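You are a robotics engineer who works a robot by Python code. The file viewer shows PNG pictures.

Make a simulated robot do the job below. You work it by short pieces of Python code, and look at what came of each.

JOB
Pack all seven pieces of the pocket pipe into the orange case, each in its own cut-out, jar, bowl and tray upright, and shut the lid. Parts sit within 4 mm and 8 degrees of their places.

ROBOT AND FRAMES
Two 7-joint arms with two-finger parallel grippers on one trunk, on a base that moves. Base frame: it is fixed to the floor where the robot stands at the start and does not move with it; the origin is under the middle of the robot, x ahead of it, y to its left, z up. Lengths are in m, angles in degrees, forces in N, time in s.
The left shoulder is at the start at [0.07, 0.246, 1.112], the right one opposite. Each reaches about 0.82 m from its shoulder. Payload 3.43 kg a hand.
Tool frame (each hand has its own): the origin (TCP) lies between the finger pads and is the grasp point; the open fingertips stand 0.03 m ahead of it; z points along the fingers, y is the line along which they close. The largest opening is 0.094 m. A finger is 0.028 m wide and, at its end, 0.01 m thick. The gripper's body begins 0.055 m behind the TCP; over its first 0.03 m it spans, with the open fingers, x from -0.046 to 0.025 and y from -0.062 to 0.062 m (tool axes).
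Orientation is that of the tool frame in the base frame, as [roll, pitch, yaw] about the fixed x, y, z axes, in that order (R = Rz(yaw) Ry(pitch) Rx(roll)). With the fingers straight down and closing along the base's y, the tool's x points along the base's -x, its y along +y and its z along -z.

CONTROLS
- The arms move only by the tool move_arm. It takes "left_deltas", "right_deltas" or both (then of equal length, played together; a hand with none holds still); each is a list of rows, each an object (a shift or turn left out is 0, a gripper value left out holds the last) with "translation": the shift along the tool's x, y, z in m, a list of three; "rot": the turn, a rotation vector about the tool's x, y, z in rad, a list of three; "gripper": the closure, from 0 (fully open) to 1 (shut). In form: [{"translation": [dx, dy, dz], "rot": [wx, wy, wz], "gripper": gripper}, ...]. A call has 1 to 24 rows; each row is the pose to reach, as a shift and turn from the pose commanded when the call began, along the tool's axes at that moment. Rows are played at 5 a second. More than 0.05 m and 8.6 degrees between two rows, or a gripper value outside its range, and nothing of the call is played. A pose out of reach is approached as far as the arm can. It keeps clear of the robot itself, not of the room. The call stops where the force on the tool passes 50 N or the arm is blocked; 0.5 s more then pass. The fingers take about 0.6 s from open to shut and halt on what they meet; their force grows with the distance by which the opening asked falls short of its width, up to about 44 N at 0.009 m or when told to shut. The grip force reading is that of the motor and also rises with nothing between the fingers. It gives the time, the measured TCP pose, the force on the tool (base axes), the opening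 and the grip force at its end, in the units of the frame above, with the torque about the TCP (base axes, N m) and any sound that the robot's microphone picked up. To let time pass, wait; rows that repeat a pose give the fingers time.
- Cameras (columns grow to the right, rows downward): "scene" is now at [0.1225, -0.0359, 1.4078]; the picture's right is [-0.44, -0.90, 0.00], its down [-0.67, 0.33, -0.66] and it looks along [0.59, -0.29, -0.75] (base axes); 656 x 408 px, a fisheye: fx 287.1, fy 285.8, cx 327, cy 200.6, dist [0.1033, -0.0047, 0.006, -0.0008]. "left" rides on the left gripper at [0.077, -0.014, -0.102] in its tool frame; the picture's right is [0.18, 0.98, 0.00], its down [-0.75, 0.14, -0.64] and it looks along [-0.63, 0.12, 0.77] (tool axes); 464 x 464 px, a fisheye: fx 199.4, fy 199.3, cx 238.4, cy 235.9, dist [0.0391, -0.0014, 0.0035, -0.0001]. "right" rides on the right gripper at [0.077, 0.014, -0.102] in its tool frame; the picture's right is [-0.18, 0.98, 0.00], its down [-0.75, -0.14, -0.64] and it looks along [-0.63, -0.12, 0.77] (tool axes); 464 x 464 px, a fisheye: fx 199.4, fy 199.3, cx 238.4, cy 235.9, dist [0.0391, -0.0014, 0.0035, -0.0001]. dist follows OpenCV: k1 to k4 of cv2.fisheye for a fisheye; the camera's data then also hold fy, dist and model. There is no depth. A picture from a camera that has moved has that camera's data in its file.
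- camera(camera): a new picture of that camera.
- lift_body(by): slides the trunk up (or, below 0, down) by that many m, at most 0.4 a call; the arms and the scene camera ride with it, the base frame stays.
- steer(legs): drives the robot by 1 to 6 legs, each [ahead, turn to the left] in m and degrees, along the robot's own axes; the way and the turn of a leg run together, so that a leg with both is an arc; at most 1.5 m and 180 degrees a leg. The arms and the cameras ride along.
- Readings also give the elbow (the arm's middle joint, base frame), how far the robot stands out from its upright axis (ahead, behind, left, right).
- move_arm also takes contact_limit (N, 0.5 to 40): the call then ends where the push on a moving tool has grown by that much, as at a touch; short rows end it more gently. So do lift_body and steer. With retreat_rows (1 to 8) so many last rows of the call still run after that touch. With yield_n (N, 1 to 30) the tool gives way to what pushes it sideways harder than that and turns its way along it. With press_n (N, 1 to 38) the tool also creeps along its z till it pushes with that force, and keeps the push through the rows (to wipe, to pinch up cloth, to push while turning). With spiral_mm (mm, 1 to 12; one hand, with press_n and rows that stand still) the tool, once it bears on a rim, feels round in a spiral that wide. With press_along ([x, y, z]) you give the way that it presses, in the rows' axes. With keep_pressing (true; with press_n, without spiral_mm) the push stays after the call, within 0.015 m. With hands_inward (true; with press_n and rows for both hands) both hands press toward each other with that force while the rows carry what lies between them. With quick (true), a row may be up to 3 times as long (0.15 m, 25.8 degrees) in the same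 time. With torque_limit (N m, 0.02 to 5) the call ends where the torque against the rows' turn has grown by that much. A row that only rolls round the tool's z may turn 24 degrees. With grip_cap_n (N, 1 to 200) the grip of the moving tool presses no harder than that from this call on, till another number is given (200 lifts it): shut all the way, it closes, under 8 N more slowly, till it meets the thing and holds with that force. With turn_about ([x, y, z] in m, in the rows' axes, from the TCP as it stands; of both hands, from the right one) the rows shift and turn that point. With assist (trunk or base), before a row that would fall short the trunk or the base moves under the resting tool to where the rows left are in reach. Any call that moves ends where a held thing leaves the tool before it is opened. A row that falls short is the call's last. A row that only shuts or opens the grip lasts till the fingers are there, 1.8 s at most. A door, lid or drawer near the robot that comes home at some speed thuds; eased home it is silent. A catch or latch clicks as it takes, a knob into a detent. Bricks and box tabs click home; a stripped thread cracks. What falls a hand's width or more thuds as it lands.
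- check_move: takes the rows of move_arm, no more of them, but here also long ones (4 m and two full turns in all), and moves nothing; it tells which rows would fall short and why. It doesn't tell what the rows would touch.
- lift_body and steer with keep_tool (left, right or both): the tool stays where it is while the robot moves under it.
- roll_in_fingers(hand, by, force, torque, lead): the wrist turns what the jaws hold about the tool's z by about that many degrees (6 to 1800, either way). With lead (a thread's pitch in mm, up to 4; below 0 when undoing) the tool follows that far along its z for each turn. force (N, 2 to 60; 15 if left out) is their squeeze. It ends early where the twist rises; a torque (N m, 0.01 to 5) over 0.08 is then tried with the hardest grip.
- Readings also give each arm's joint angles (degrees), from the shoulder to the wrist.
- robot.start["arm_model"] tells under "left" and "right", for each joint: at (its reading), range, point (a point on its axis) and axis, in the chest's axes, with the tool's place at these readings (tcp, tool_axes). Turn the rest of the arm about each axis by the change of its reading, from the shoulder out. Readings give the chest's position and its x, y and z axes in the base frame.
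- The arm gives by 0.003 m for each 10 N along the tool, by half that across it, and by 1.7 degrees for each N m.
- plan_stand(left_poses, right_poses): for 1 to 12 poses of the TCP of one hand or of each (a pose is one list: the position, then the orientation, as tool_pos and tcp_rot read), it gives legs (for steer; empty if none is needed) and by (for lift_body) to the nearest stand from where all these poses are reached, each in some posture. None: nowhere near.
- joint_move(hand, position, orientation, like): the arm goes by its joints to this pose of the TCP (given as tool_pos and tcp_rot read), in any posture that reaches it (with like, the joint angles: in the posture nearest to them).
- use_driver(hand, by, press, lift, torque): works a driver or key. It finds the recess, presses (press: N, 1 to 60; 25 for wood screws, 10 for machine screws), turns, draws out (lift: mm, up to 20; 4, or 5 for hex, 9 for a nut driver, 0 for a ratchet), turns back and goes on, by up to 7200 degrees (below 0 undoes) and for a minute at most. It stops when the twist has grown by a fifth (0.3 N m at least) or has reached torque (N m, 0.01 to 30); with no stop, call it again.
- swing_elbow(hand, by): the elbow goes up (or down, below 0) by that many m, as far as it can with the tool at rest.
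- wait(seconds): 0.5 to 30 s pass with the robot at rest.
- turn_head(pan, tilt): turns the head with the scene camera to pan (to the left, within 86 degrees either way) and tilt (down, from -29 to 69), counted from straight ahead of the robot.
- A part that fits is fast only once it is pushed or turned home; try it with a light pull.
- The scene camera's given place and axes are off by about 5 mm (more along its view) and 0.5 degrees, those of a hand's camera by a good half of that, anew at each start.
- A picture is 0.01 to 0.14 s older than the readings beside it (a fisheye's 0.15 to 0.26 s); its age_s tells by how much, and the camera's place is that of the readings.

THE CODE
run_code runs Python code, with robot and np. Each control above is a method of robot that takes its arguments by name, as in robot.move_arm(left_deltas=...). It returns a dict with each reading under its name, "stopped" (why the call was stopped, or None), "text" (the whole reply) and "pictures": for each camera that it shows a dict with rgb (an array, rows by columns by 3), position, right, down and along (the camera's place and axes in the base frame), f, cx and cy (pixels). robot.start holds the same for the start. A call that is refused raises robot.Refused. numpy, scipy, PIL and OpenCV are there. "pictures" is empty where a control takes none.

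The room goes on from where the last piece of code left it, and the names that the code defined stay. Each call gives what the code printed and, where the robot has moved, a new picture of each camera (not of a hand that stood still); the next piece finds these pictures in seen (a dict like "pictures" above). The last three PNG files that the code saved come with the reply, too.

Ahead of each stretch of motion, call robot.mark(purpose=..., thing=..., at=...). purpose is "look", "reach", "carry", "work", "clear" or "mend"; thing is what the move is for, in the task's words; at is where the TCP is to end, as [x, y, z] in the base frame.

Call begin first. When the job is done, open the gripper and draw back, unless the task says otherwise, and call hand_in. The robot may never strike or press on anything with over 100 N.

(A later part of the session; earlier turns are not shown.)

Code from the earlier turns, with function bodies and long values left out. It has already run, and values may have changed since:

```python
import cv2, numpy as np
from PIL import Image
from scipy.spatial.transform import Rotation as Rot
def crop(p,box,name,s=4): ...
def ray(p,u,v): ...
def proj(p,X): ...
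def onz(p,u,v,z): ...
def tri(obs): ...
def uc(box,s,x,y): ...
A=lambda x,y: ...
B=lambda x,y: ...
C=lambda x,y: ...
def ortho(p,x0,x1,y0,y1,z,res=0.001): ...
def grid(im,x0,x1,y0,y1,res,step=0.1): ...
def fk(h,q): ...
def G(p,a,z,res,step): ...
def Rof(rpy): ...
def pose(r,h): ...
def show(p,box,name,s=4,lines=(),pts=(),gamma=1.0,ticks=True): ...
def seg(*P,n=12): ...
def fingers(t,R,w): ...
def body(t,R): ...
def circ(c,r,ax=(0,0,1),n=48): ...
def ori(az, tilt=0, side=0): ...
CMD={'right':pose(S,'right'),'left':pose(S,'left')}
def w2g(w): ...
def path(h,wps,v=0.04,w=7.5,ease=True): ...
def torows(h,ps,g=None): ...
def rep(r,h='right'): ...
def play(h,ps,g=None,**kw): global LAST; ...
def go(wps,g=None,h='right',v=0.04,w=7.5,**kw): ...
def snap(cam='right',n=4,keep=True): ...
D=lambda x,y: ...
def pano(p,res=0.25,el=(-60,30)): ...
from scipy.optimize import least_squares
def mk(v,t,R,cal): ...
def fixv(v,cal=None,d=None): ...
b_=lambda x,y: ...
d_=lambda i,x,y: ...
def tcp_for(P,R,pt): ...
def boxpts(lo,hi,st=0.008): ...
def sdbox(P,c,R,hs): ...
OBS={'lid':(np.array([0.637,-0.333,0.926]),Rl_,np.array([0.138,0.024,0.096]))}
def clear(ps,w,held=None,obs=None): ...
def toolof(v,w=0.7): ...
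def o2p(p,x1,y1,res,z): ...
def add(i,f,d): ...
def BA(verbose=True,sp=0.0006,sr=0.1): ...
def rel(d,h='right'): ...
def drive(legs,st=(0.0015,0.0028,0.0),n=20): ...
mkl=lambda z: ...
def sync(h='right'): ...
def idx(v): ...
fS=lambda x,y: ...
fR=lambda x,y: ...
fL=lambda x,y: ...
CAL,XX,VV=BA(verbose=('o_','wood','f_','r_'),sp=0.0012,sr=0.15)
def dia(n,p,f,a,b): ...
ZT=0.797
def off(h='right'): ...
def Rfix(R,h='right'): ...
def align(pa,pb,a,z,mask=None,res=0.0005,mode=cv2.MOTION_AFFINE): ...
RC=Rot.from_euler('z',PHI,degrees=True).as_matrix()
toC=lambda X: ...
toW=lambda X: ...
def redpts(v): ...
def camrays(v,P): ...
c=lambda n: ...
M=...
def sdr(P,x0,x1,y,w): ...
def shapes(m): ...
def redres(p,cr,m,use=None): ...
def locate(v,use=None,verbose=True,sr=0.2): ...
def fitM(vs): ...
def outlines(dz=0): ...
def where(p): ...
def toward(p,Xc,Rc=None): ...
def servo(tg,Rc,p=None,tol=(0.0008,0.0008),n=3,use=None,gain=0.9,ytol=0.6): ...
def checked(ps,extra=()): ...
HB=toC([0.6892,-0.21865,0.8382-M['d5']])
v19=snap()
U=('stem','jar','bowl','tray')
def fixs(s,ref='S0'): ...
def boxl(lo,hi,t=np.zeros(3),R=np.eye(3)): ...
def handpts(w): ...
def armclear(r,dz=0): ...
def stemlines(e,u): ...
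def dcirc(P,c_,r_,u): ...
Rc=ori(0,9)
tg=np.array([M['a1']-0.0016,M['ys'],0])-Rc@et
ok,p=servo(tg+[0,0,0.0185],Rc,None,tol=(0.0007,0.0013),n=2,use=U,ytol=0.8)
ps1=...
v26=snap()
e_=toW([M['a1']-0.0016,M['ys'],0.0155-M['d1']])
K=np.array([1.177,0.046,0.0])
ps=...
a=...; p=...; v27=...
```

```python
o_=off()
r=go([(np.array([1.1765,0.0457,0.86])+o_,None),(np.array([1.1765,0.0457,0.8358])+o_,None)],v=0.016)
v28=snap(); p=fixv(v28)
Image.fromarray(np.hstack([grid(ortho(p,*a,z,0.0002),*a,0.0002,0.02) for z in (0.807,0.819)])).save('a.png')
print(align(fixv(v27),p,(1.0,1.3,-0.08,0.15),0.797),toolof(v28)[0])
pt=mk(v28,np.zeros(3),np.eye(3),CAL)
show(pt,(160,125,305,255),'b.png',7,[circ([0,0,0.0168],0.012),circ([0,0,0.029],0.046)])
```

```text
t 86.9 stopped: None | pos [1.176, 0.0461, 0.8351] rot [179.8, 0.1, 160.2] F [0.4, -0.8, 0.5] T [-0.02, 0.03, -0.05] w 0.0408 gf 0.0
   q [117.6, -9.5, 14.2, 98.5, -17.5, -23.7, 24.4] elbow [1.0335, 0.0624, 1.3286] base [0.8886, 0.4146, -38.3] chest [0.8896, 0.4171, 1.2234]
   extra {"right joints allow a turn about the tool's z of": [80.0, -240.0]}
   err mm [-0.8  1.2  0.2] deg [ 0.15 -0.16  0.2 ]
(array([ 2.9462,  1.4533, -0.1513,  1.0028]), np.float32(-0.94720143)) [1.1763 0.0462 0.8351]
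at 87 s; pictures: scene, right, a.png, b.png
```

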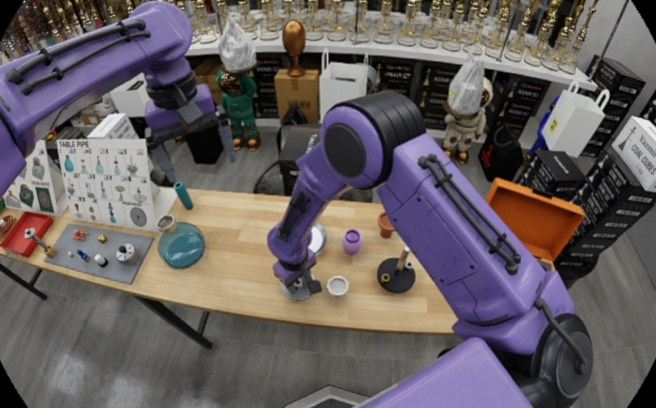

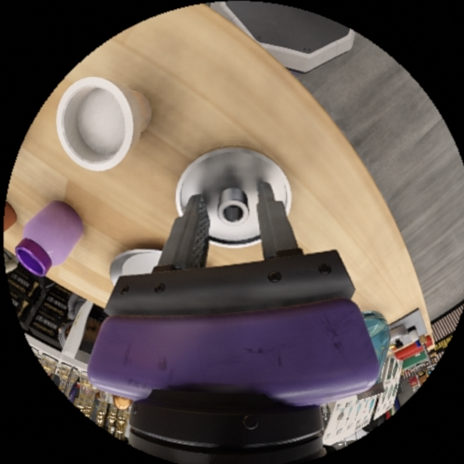

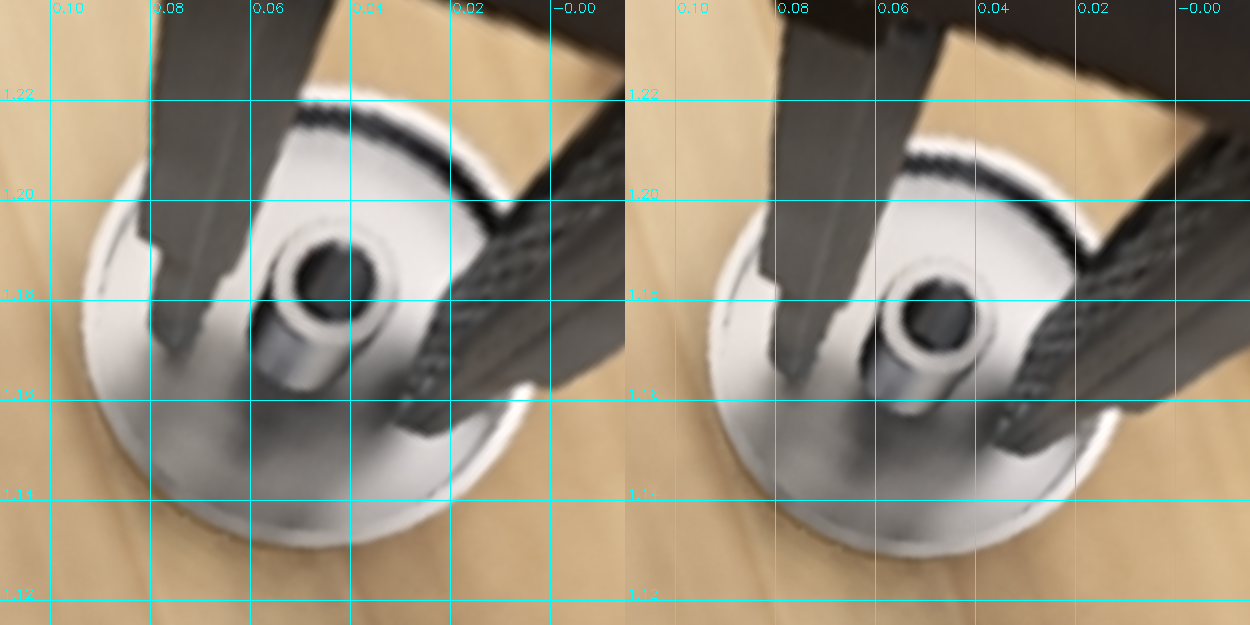

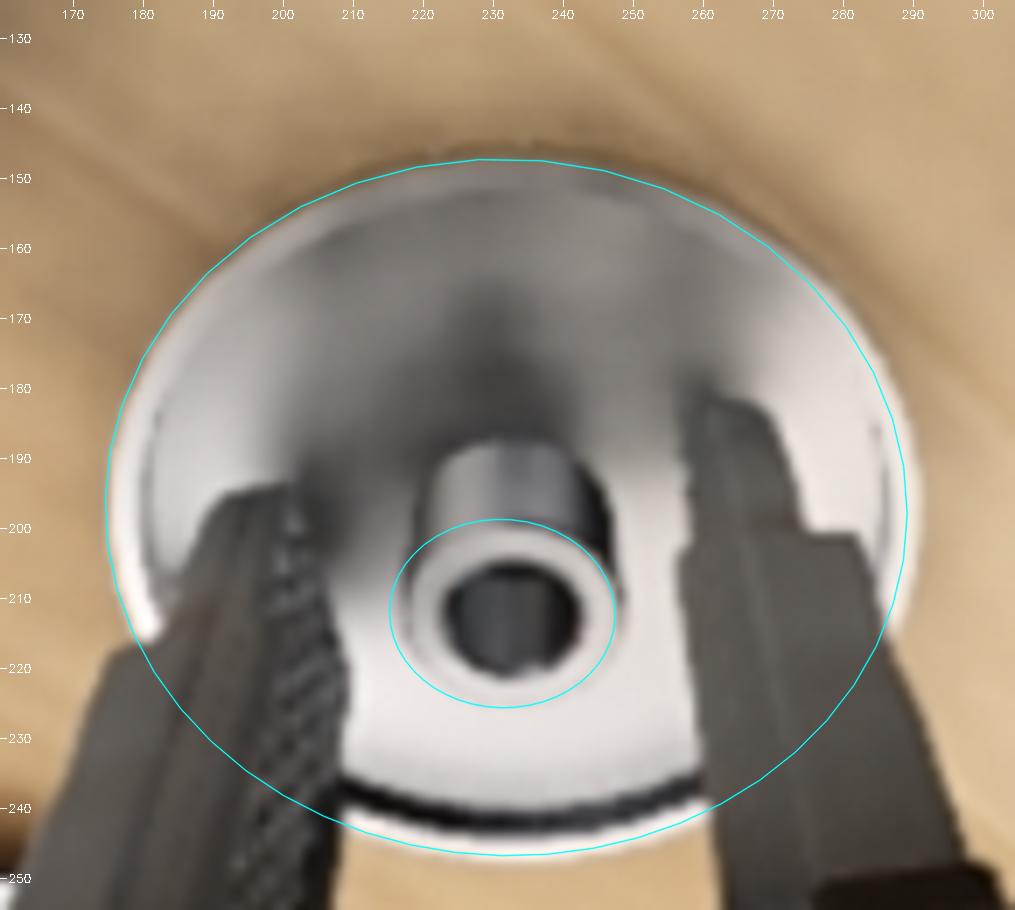

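```python
r=play('right',[CMD['right']],1.0,grip_cap_n=25)
if 0.018<r['right_width']<0.028:
    sync(); t0,R0=CMD['right']; Rz=lambda a:Rot.from_euler('z',a,degrees=True).as_matrix()
    H=toW([M['tx'],M['ty'],0.06])
    ps=path('right',[(t0+[-0.004,-0.004,0.06],None),([1.13,-0.03,0.94],None),([1.03,-0.16,0.95],None),([0.92,-0.205,0.945],None),([0.74,-0.215,0.93],Rz(10)@R0),(H,Rz(12)@R0)])
    clear(ps,0.023,np.vstack([circ([0,0,z],r_) for z in(.029,.04) for r_ in(.02,.046)]))
    if checked(ps):
        robot.mark(purpose='carry',thing='tray',at=toW([M['tx'],M['ty'],0.031]).tolist())
        r=play('right',ps)
        U=('jar','bowl','tray')
        v29=snap(); p=locate(v29,U); where(p); t,R=p['tool']
        show(p,(130,60,340,260),'a.png',5,outlines()+[circ(t+R@[0,0,0.0168],0.0115,R[:,2]),circ(t+R@[0,0,0.029],0.046,R[:,2])])
        show(p,(190,0,340,110),'b.png',7,gamma=0.7)
```

```text
t 88.3 stopped: None | pos [1.1759, 0.046, 0.8347] rot [-180.0, 0.3, 160.2] F [-0.2, 0.4, 1.0] T [0.01, -0.02, -0.01] w 0.0234 gf 21.8
   q [117.6, -9.8, 14.0, 98.6, -17.6, -23.3, 24.5] elbow [1.032, 0.0609, 1.3272] base [0.8886, 0.4146, -38.3] chest [0.8895, 0.4173, 1.2234]
   extra {'left_mean force': [0.1, -0.17, -0.03], 'right_mean force': [-0.11, 0.11, -0.3], "right joints allow a turn about the tool's z of": [80.0, -240.0]}
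   err mm [-0.9  1.1 -0.2] deg [-0.1  -0.28  0.2 ]
lid [467, 468, 450, 414, 379, 343, 306, 269, 233, 194, 154, 118, 85, 57, 40, 36, 30, 25]
post [191, 188, 170, 138, 110, 88, 75, 62, 53, 53, 62, 72, 87, 108, 138, 170, 198, 211]
stand [147, 143, 129, 109, 94, 80, 68, 62, 62, 61, 63, 63, 65, 77, 100, 126, 149, 159]
clay [207, 210, 187, 147, 111, 76, 48, 42, 42, 41, 39, 47, 77, 114, 152, 188, 217, 230]
case [369, 376, 366, 339, 314, 290, 267, 242, 214, 181, 144, 110, 78, 57, 53, 48, 31, 14]
white [30, 28, 36, 50, 57, 68, 90, 114, 135, 158, 183, 206, 231, 260, 290, 319, 343, 354]
jar [103, 99, 77, 47, 37, 40, 43, 44, 45, 59, 90, 125, 162, 201, 239, 274, 304, 317]
18 every row is in reach
t 92.5 stopped: None | pos [0.707, -0.2183, 0.9] rot [-179.9, 0.3, 172.3] F [-0.2, 0.9, -0.2] T [0.04, 0.0, -0.01] w 0.0234 gf 21.4
   q [161.3, 49.3, -53.5, 104.9, -14.8, -29.6, -69.6] elbow [0.7023, -0.0446, 1.3775] base [0.8886, 0.4146, -38.3] chest [0.8893, 0.4169, 1.2236]
   extra {"right joints allow a turn about the tool's z of": [300.0, -110.0]}
   err mm [1.2 0.  1.8] deg [-0.1   0.01  0.1 ]
locate: n 412 / 524 rms mm 0.21 d mm [-0.1 -1.  -1.9] deg [ 0.03 -0.01  0.06] sd [0.26 0.27 0.57]
  tool in case mm [ 76.4 -30.1  59.7] [-179.95    0.33  171.48]
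at 92 s; pictures: scene, right, a.png, b.png
```

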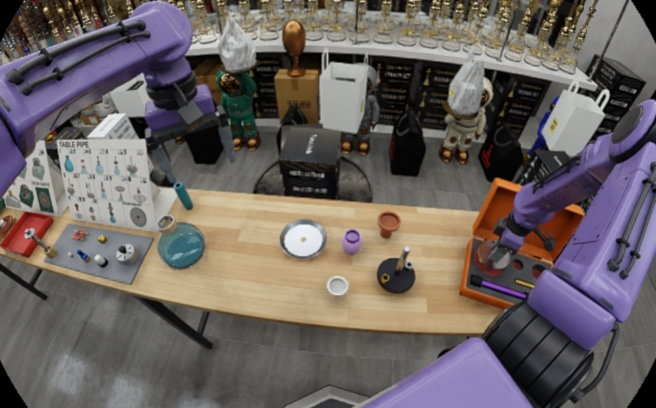

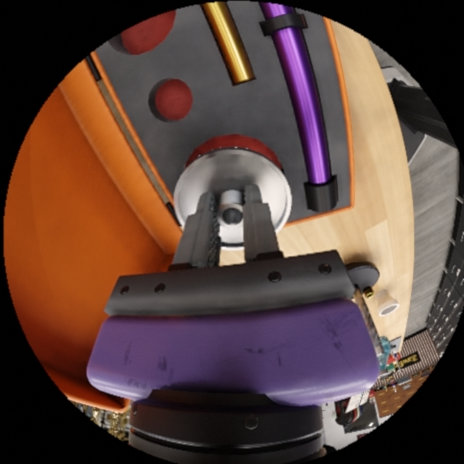

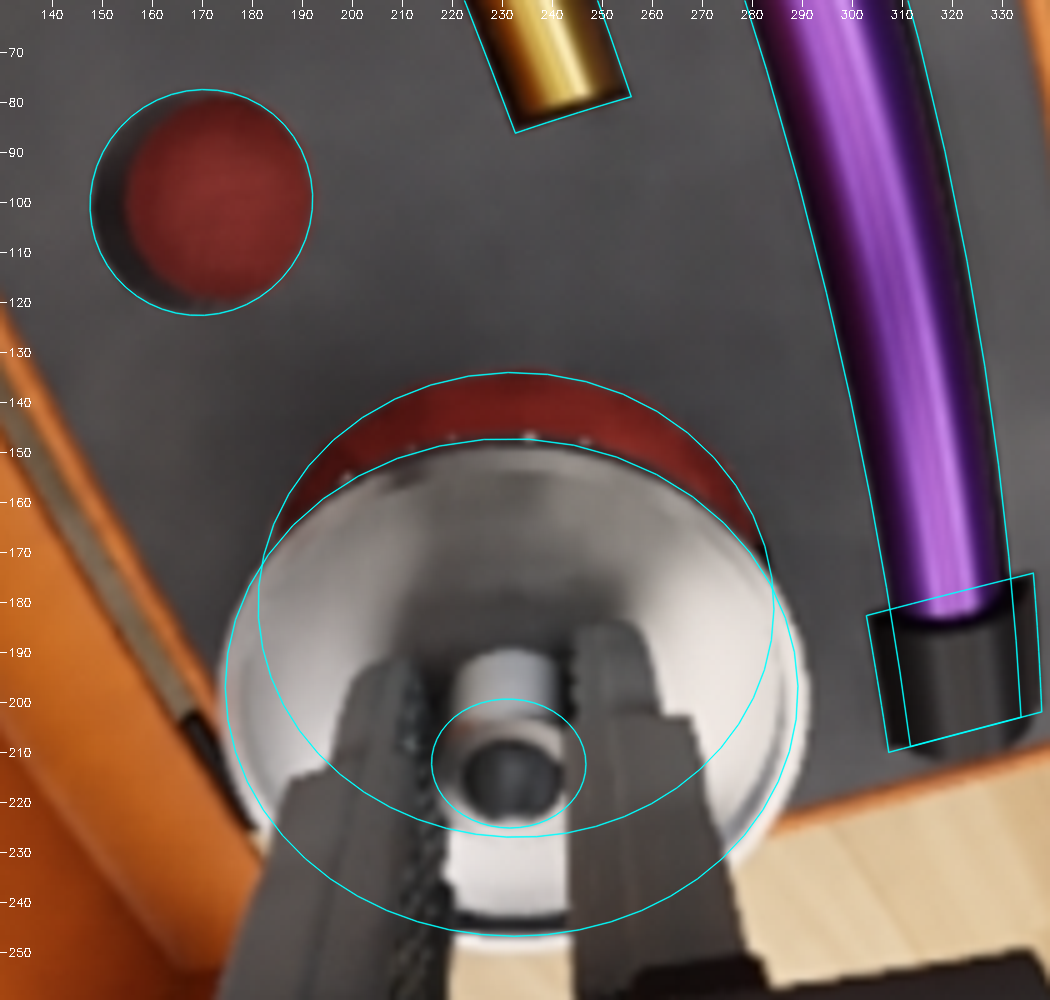

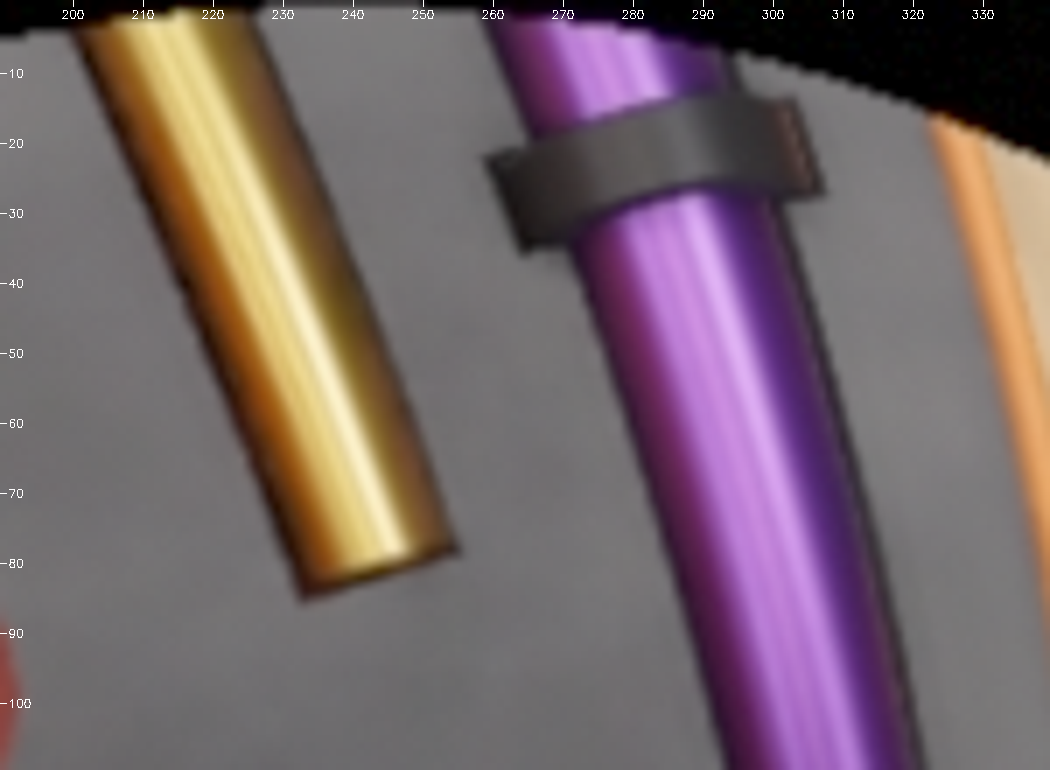

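```python
pp=np.array([uc((130,60),5,x,y) for x,y in [(218,690),(230,615),(265,550),(350,477),(440,446),(515,441),(590,447),(700,496),(765,560),(800,630),(810,700),(797,775),(750,850),(510,953),(470,950),(555,950),(232,785)]])
pk=np.array([uc((130,60),5,512,780)])
for rr in (0.0455,0.046,0.0465):
    o=least_squares(lambda x:np.r_[dcirc(pp,x-0.1,rr,[0,0,1]),(proj(pt,x-0.1-[0,0,0.0122])-pk[0])],np.array([0,0,0.027])+0.1,x_scale=0.001,diff_step=1e-3); print(rr,(o.x-0.1)*1e3,o.cost)
    if rr==0.046: ct=o.x-0.1
Rc=RC.T@R; tg=np.array([M['tx'],M['ty'],0])-Rc@[ct[0],ct[1],ct[2]+0.01]; print(tg)
r=go([toward(p,tg+[0,0,0.012]),toward(p,tg+[0,0,0.004])],v=0.01)
ok,p=servo(tg+[0,0,0.0035],Rc,None,tol=(0.0009,0.0009),n=2,use=U,ytol=5)
show(p,(130,60,340,260),'a.png',5,outlines(),gamma=0.7)
if ok:
    r=go([rel([0,0,tg[2]-0.0095-toC(p['tool'][0])[2]])],v=0.003,contact_limit=3)
    p=locate(snap(),U); X=where(p)
    show(p,(130,60,340,260),'b.png',5,outlines(),gamma=0.7)
```

```text
0.0455 [ 2.361   0.9291 21.361 ] 0.9704547580323345
0.046 [ 1.4834  0.775  22.8952] 1.0054665616028875
0.0465 [ 0.6579  0.5284 24.1946] 0.9581907689448537
[ 0.0765 -0.0304  0.0329]
t 93.6 stopped: None | pos [0.7068, -0.2196, 0.8765] rot [-179.9, 0.3, 172.3] F [0.8, 0.4, -1.8] T [-0.01, 0.02, -0.01] w 0.0234 gf 21.4
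   q [155.8, 51.7, -50.6, 102.7, -12.6, -26.9, -72.5] elbow [0.7048, -0.0584, 1.3622] base [0.8886, 0.4146, -38.3] chest [0.889, 0.4167, 1.2233]
   extra {"right joints allow a turn about the tool's z of": [300.0, -120.0]}
   err mm [ 0.9 -1.   1.1] deg [-0.1   0.01  0.1 ]
locate: n 338 / 404 rms mm 0.19 d mm [-0.4 -0.2  1.1] deg [0.02 0.02 0.15] sd [0.22 0.28 0.62]
  tool in case mm [ 75.6 -30.6  38.9] [-179.93    0.28  171.6 ]
t 95.3 stopped: stopped in row 6 (right hand): the force on the tool changed by as much as was asked; the commanded pose now lies on the row's line, as far along as the tool got | pos [0.706, -0.2194, 0.8664] rot [-179.9, 0.3, 172.3] F [0.6, -0.6, -0.5] T [0.03, -0.01, 0.0] w 0.0234 gf 21.5
   q [154.4, 52.9, -49.7, 101.8, -13.2, -26.1, -72.5] elbow [0.7024, -0.0647, 1.3534] base [0.8886, 0.4146, -38.3] chest [0.8891, 0.4165, 1.2232]
   extra {"right joints allow a turn about the tool's z of": [300.0, -120.0], 'stopped in row 6 (right hand)': "the force on the tool changed by as much as was asked; the commanded pose now lies on the row's line, as far along as the tool got"}
   err mm [0. 0. 0.] deg [0. 0. 0.]
locate: n 250 / 250 rms mm 0.15 d mm [-0.3  0.1 -0.8] deg [ 0.04 -0.01  0.05] sd [0.22 0.38 0.67]
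  tool in case mm [ 75.  -30.3  27. ] [-179.98    0.32  171.52]
at 95 s; pictures: scene, right, a.png, b.png
```

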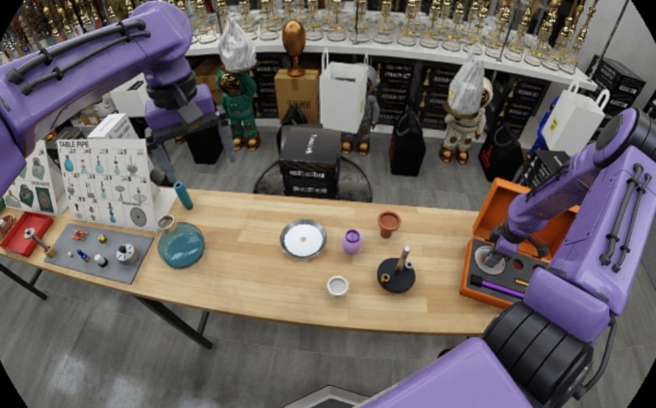

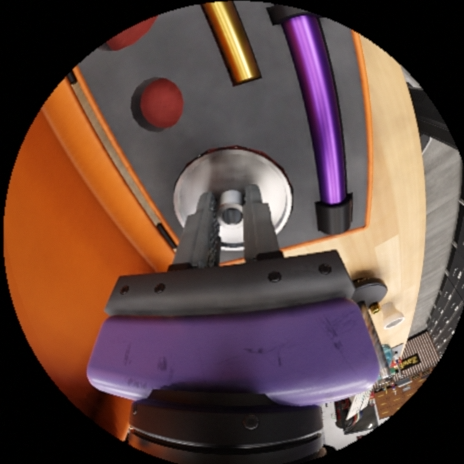

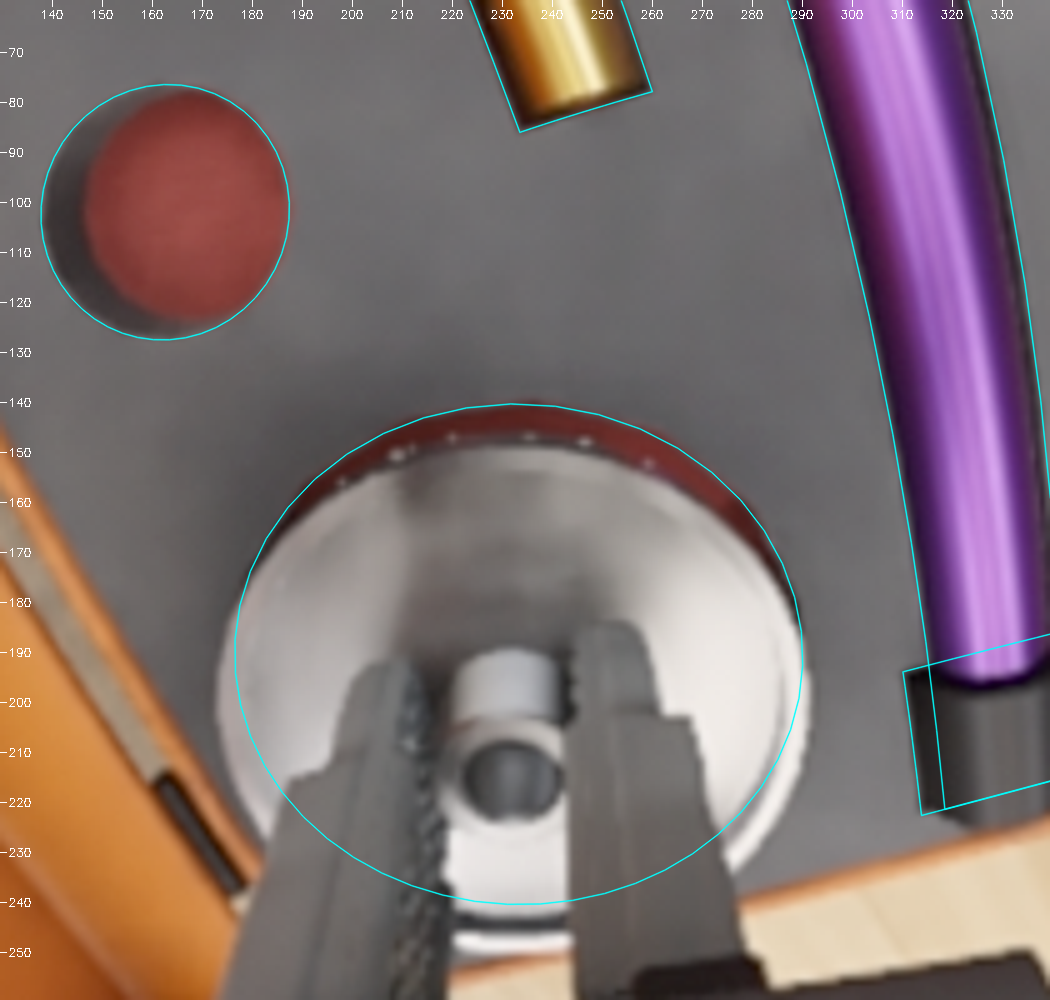

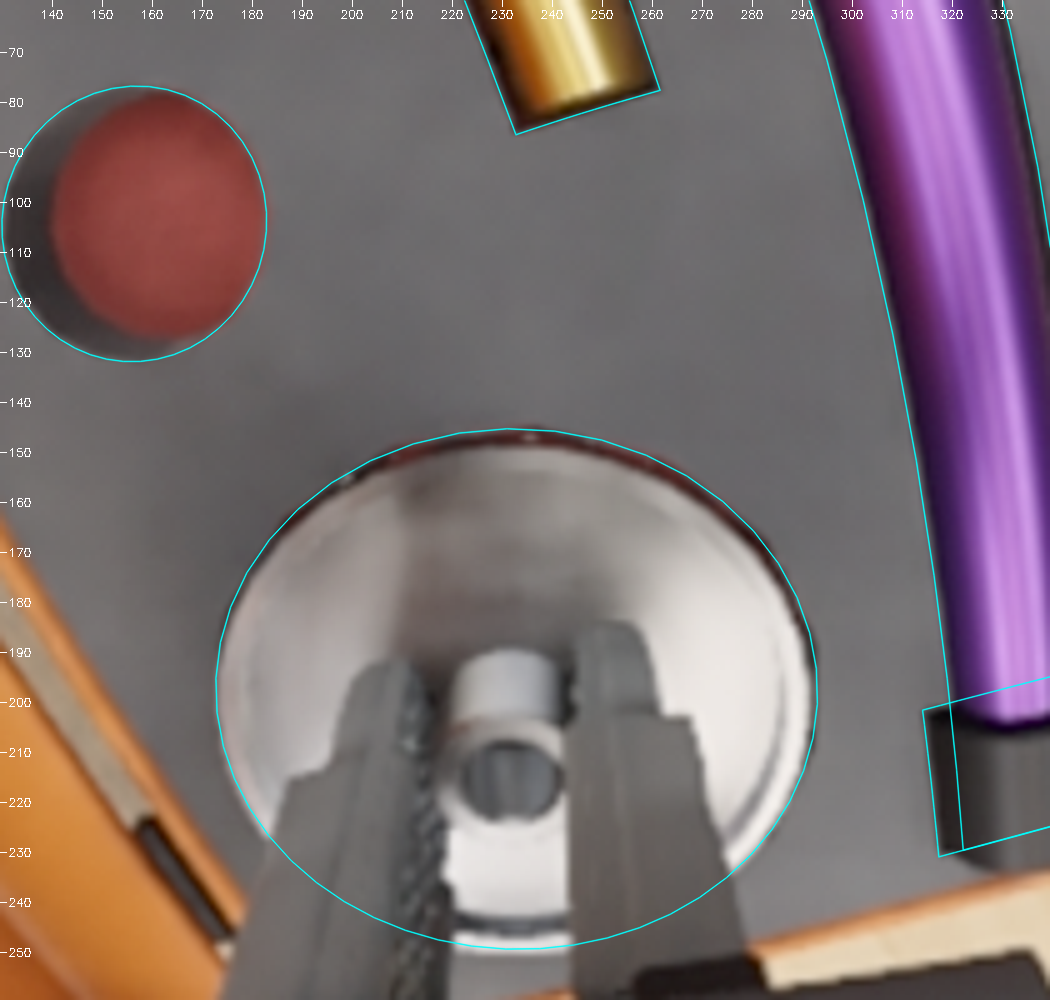

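```python
t0=CMD['right'][0]
ps1=[rel([0,0,0.0003]),rel([0,0,0.001])]+path('right',[rel([0.001,0,0.035]),(t0+[0.03,0.006,0.085],ori(165))])
robot.mark(purpose='clear',thing='tray',at=ps1[-1][0].tolist())
r=play('right',ps1,[w2g(0.04)]*4+[w2g(0.06)]*(len(ps1)-4))
v30=snap(); p=locate(v30,('jar','bowl')); 
Image.fromarray(np.hstack([show(p,(170,105,290,215),None,6,L,gamma=0.8) for L in ([],[toW(circ([M['tx'],M['ty'],0.002],0.0463)),toW(circ([M['tx'],M['ty'],0.0143],0.0117))])])).save('b.png')
sync(); J=np.array([1.095,-0.124,0.0])
ps=path('right',[([0.90,-0.215,0.96],ori(158)),([1.03,-0.19,0.955],ori(150)),(J+[0,0,0.925],ori(145))]); clear(ps+[(J+[0,0,0.861],ori(145))],0.078)
if checked(ps,[(J+[0,0,0.861],ori(145))]):
    robot.mark(purpose='reach',thing='jar',at=[J[0],J[1],0.861])
    r=play('right',ps,w2g(0.078))
    v31=snap(); p=fixv(v31)
    def jarlines(b,u=np.array([0,0,1.])): return [circ(b+u*z,r_,u) for z,r_ in((0.002,0.0275),(0.048,0.028),(0.056,0.019),(0.067,0.019))]
    Image.fromarray(np.hstack([show(p,(190,140,280,240),None,7,jarlines(J+[0,0,ZT]),gamma=0.8),show(fixv(v19),(374,195,464,295),None,7,jarlines(J+[0,0,ZT]),gamma=0.8)])).save('a.png')
```

```text
t 97.3 stopped: None | pos [0.7365, -0.2121, 0.9524] rot [179.6, -0.2, 164.7] F [-0.6, -0.6, 0.2] T [0.02, -0.01, -0.01] w 0.0601 gf 0.1
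   q [158.8, 36.3, -51.7, 110.5, 1.3, -33.5, -68.3] elbow [0.7494, -0.0267, 1.4211] base [0.8886, 0.4146, -38.3] chest [0.889, 0.4169, 1.2232]
   extra {"right joints allow a turn about the tool's z of": [280.0, -120.0]}
   err mm [0.5 1.3 1. ] deg [ 0.44  0.09 -0.3 ]
locate: n 197 / 216 rms mm 0.20 d mm [-0.  -1.  -0.8] deg [-0.01  0.02  0.15] sd [0.5  0.59 1.13]
lid [39, 43, 57, 85, 118, 156, 194, 230, 263, 296, 312, 306]
post [166, 132, 102, 82, 68, 64, 76, 85, 81, 74, 76, 55]
stand [139, 112, 95, 89, 88, 86, 82, 89, 99, 84, 79, 61]
clay [207, 169, 133, 100, 73, 62, 60, 58, 50, 36, 37, 19]
case [80, 83, 92, 113, 140, 172, 206, 236, 261, 281, 290, 264]
white [319, 288, 260, 235, 214, 194, 173, 158, 138, 105, 88, 68]
jar [287, 248, 210, 172, 136, 101, 72, 60, 52, 38, 30, 0]
11 every row is in reach
t 100.2 stopped: None | pos [1.096, -0.1224, 0.9255] rot [-179.7, 0.0, 145.1] F [0.1, 0.4, 0.2] T [0.0, -0.02, 0.0] w 0.0784 gf 0.1
   q [130.4, -2.8, -9.5, 101.2, 26.4, -35.7, -13.4] elbow [0.9839, 0.0393, 1.3871] base [0.8886, 0.4146, -38.3] chest [0.8878, 0.4183, 1.2232]
   extra {"right joints allow a turn about the tool's z of": [120.0, -230.0]}
   err mm [1.  1.6 0.5] deg [-0.25  0.17  0.1 ]
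at 100 s; pictures: scene, right, b.png, a.png
```

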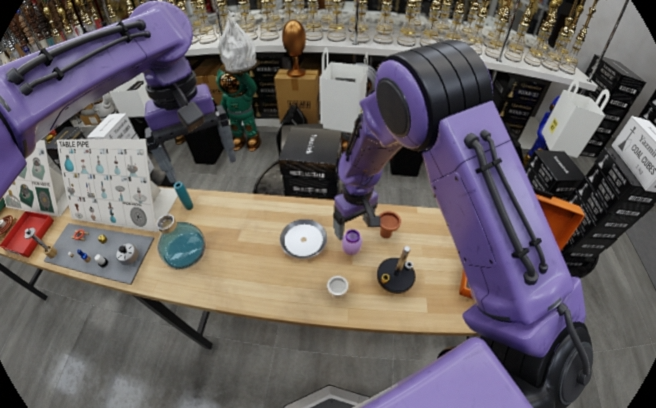

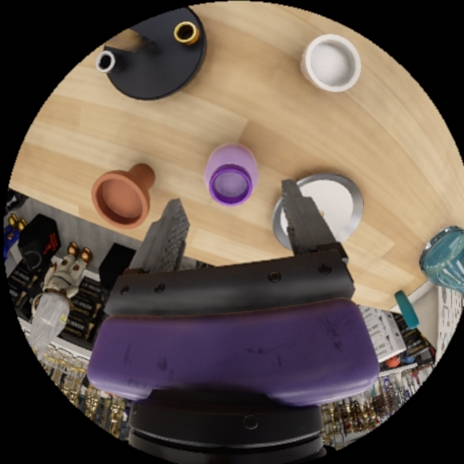

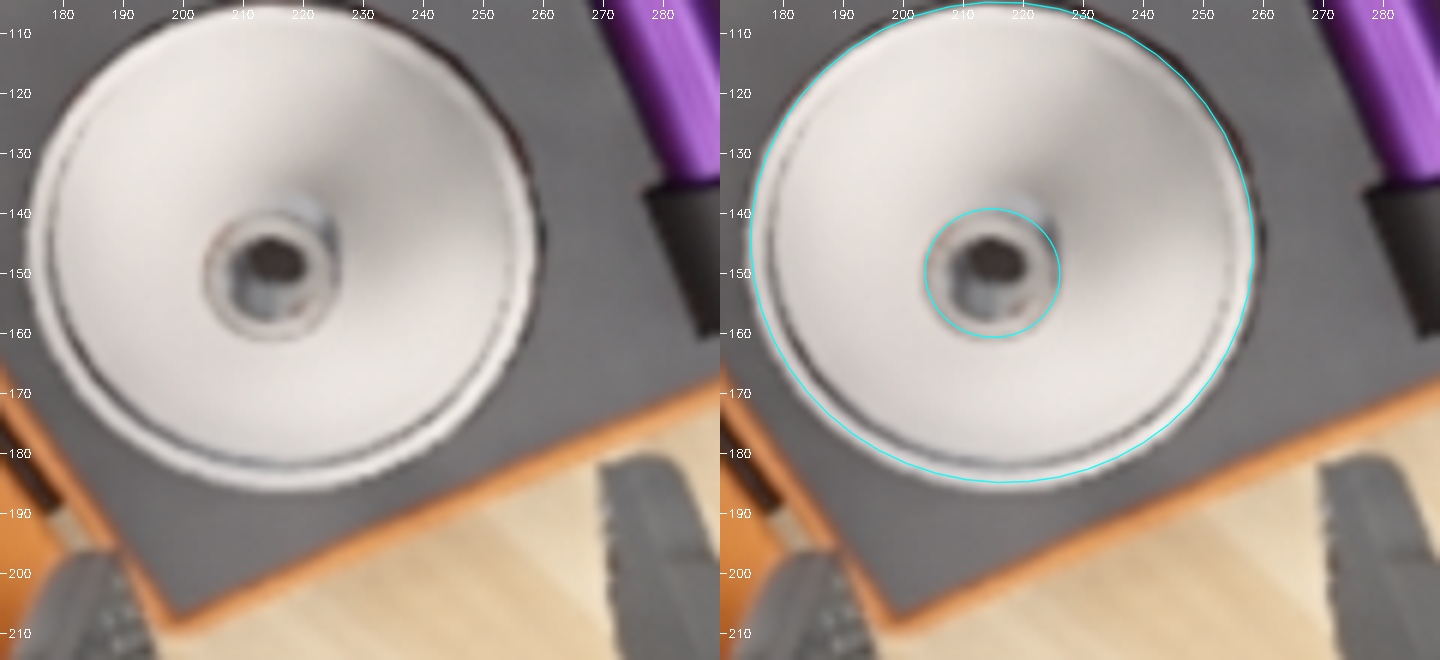

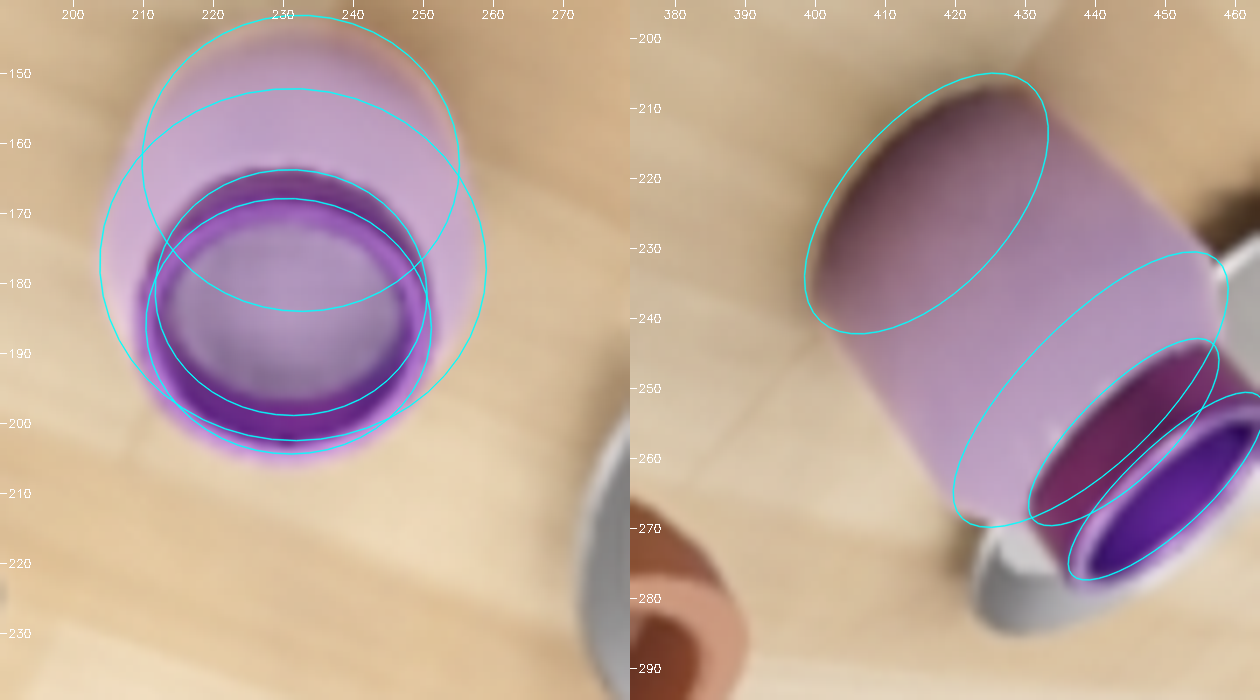

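```python
o_=off(); J=np.array([1.0955,-0.1245,0])
r=go([(J+[0,0,0.89]+o_,None),(J+[0,0,0.8625]+o_,None)],w2g(0.074),v=0.018)
v32=snap(); p=fixv(v32)
print(align(fixv(v31),p,(0.95,1.25,-0.26,0.02),0.797),toolof(v32)[0])
show(pt,(180,155,285,260),'a.png',8,jarlines(np.array([0,0,0.0655]),np.array([0,0,-1.])),gamma=0.8)
```

```text
t 101.7 stopped: None | pos [1.0957, -0.1261, 0.8617] rot [-179.7, -0.1, 145.1] F [0.8, -0.9, -0.5] T [-0.01, 0.01, 0.0] w 0.0742 gf 0.0
   q [119.9, -0.6, -8.5, 95.5, 24.9, -29.6, -15.4] elbow [0.9992, 0.0158, 1.3423] base [0.8886, 0.4146, -38.3] chest [0.8881, 0.4186, 1.2231]
   extra {"right joints allow a turn about the tool's z of": [190.0, -220.0]}
   err mm [ 1.2  0.  -0.3] deg [-0.19  0.25  0.1 ]
(array([ 2.0421, -0.1526,  0.1095,  0.6782]), np.float32(-0.9202342)) [ 1.0957 -0.1259  0.8614]
at 102 s; pictures: scene, right, a.png
```

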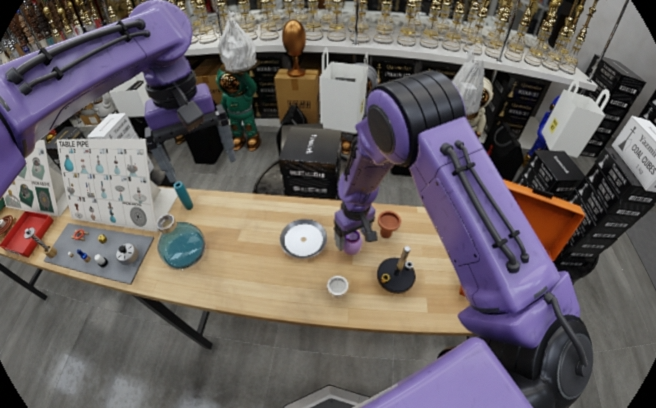

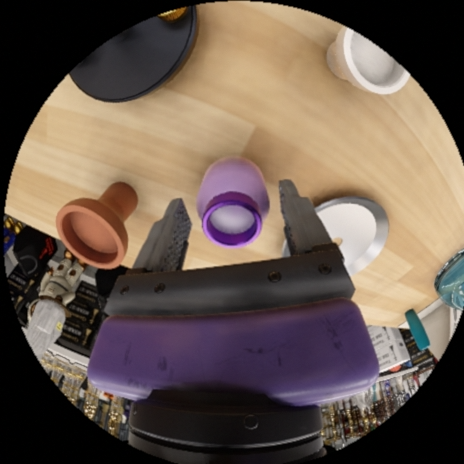

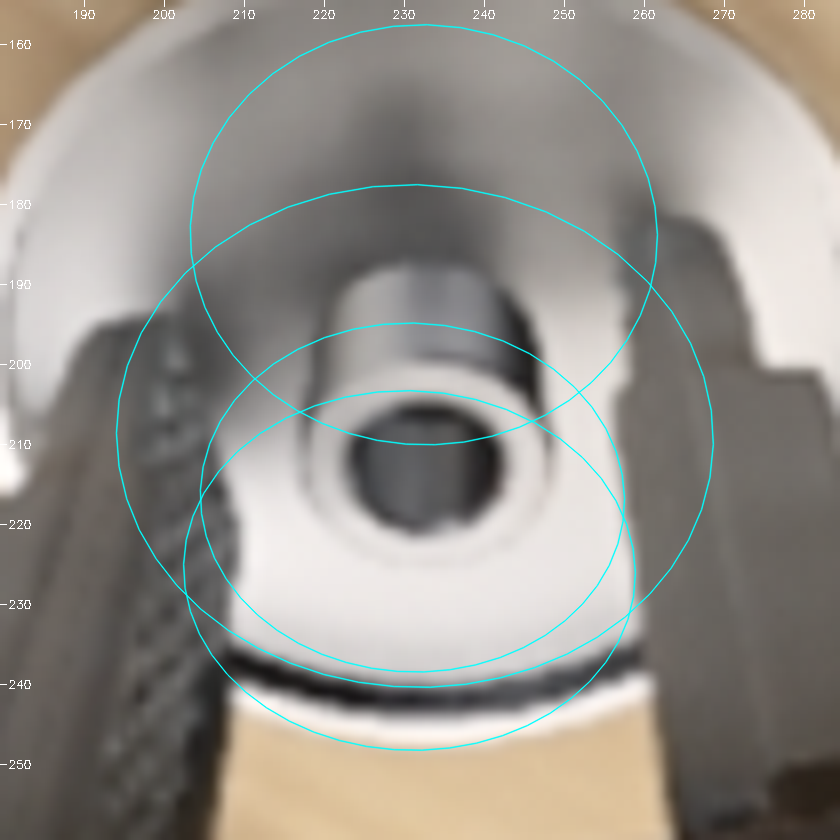

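```python
r=play('right',[CMD['right']],1.0,grip_cap_n=18)
if 0.05<r['right_width']<0.06:
    sync(); t0,R0=CMD['right']
    H=toW([M['jx'],M['jy'],0.088])
    ps=path('right',[(t0+[-0.002,-0.002,0.065],None),([1.03,-0.18,0.97],None),([0.90,-0.21,0.975],None),([0.60,-0.22,0.965],Rz(8)@R0),(H,Rz(10)@R0)])
    clear(ps,0.056,np.vstack([circ([0,0,z],0.028) for z in(.03,.05,.066)]))
    if checked(ps,[(H-[0,0,0.055],ps[-1][1])]):
        robot.mark(purpose='carry',thing='jar',at=toW([M['jx'],M['jy'],0.035]).tolist())
        r=play('right',ps)
        v33=snap(); p=locate(v33,('jar','bowl')); where(p); t,R=p['tool']
        show(p,(130,80,360,280),'a.png',5,outlines())
        pt=mk(v33,np.zeros(3),np.eye(3),CAL)
        show(pt,(180,145,285,260),'b.png',8,jarlines(np.array([0,0,0.0655]),np.array([0,0,-1.])),gamma=0.8)
```

```text
t 103.7 stopped: None | pos [1.0956, -0.1261, 0.8619] rot [-179.8, -0.1, 145.1] F [-0.2, -0.7, -0.1] T [0.02, -0.04, 0.01] w 0.0545 gf 15.8
   q [120.0, -0.6, -8.4, 95.6, 24.8, -29.6, -15.4] elbow [0.9992, 0.0158, 1.3423] base [0.8886, 0.4146, -38.3] chest [0.8882, 0.4185, 1.2231]
   extra {'left_mean force': [-0.25, 0.07, 0.07], 'right_mean force': [-0.07, -0.11, 0.12], "right joints allow a turn about the tool's z of": [190.0, -220.0]}
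   err mm [ 1.1  0.  -0.1] deg [-0.11  0.2   0.1 ]
lid [309, 312, 297, 257, 221, 184, 147, 115, 88, 65, 54, 53, 53, 52, 50, 46, 31, 22]
post [57, 74, 86, 93, 84, 72, 70, 78, 99, 123, 153, 186, 219, 253, 287, 319, 349, 364]
stand [67, 69, 65, 63, 64, 70, 76, 79, 84, 102, 128, 159, 193, 227, 261, 294, 321, 335]
clay [29, 41, 27, 32, 38, 40, 44, 70, 104, 142, 181, 220, 259, 297, 334, 368, 397, 407]
case [274, 292, 285, 256, 225, 190, 154, 119, 89, 68, 64, 63, 62, 60, 57, 52, 30, 17]
white [83, 96, 114, 147, 167, 186, 209, 233, 258, 285, 314, 345, 378, 411, 443, 474, 502, 515]
jar [-11, -8, 16, 34, 51, 81, 117, 153, 190, 228, 267, 306, 345, 383, 419, 453, 480, 492]
18 every row is in reach
t 108.7 stopped: None | pos [0.5402, -0.2385, 0.9219] rot [-179.7, -0.1, 155.1] F [0.6, -0.6, -0.7] T [0.02, -0.03, -0.04] w 0.0545 gf 15.4
   q [153.5, 53.3, -72.8, 85.2, 31.6, -45.8, -96.6] elbow [0.693, -0.0602, 1.3557] base [0.8886, 0.4146, -38.3] chest [0.8877, 0.4184, 1.2236]
   extra {"right joints allow a turn about the tool's z of": [280.0, -80.0]}
   err mm [-0.8 -1.1 -4.3] deg [-0.09  0.04  0.  ]
locate: n 76 / 100 rms mm 0.21 d mm [-2.  -0.7  0.6] deg [-0.  0. -0.] sd [0.49 0.43 1.49]
  tool in case mm [-92.4 -48.2  84.4] [-179.71   -0.06  154.27]
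at 109 s; pictures: scene, right, a.png, b.png
```

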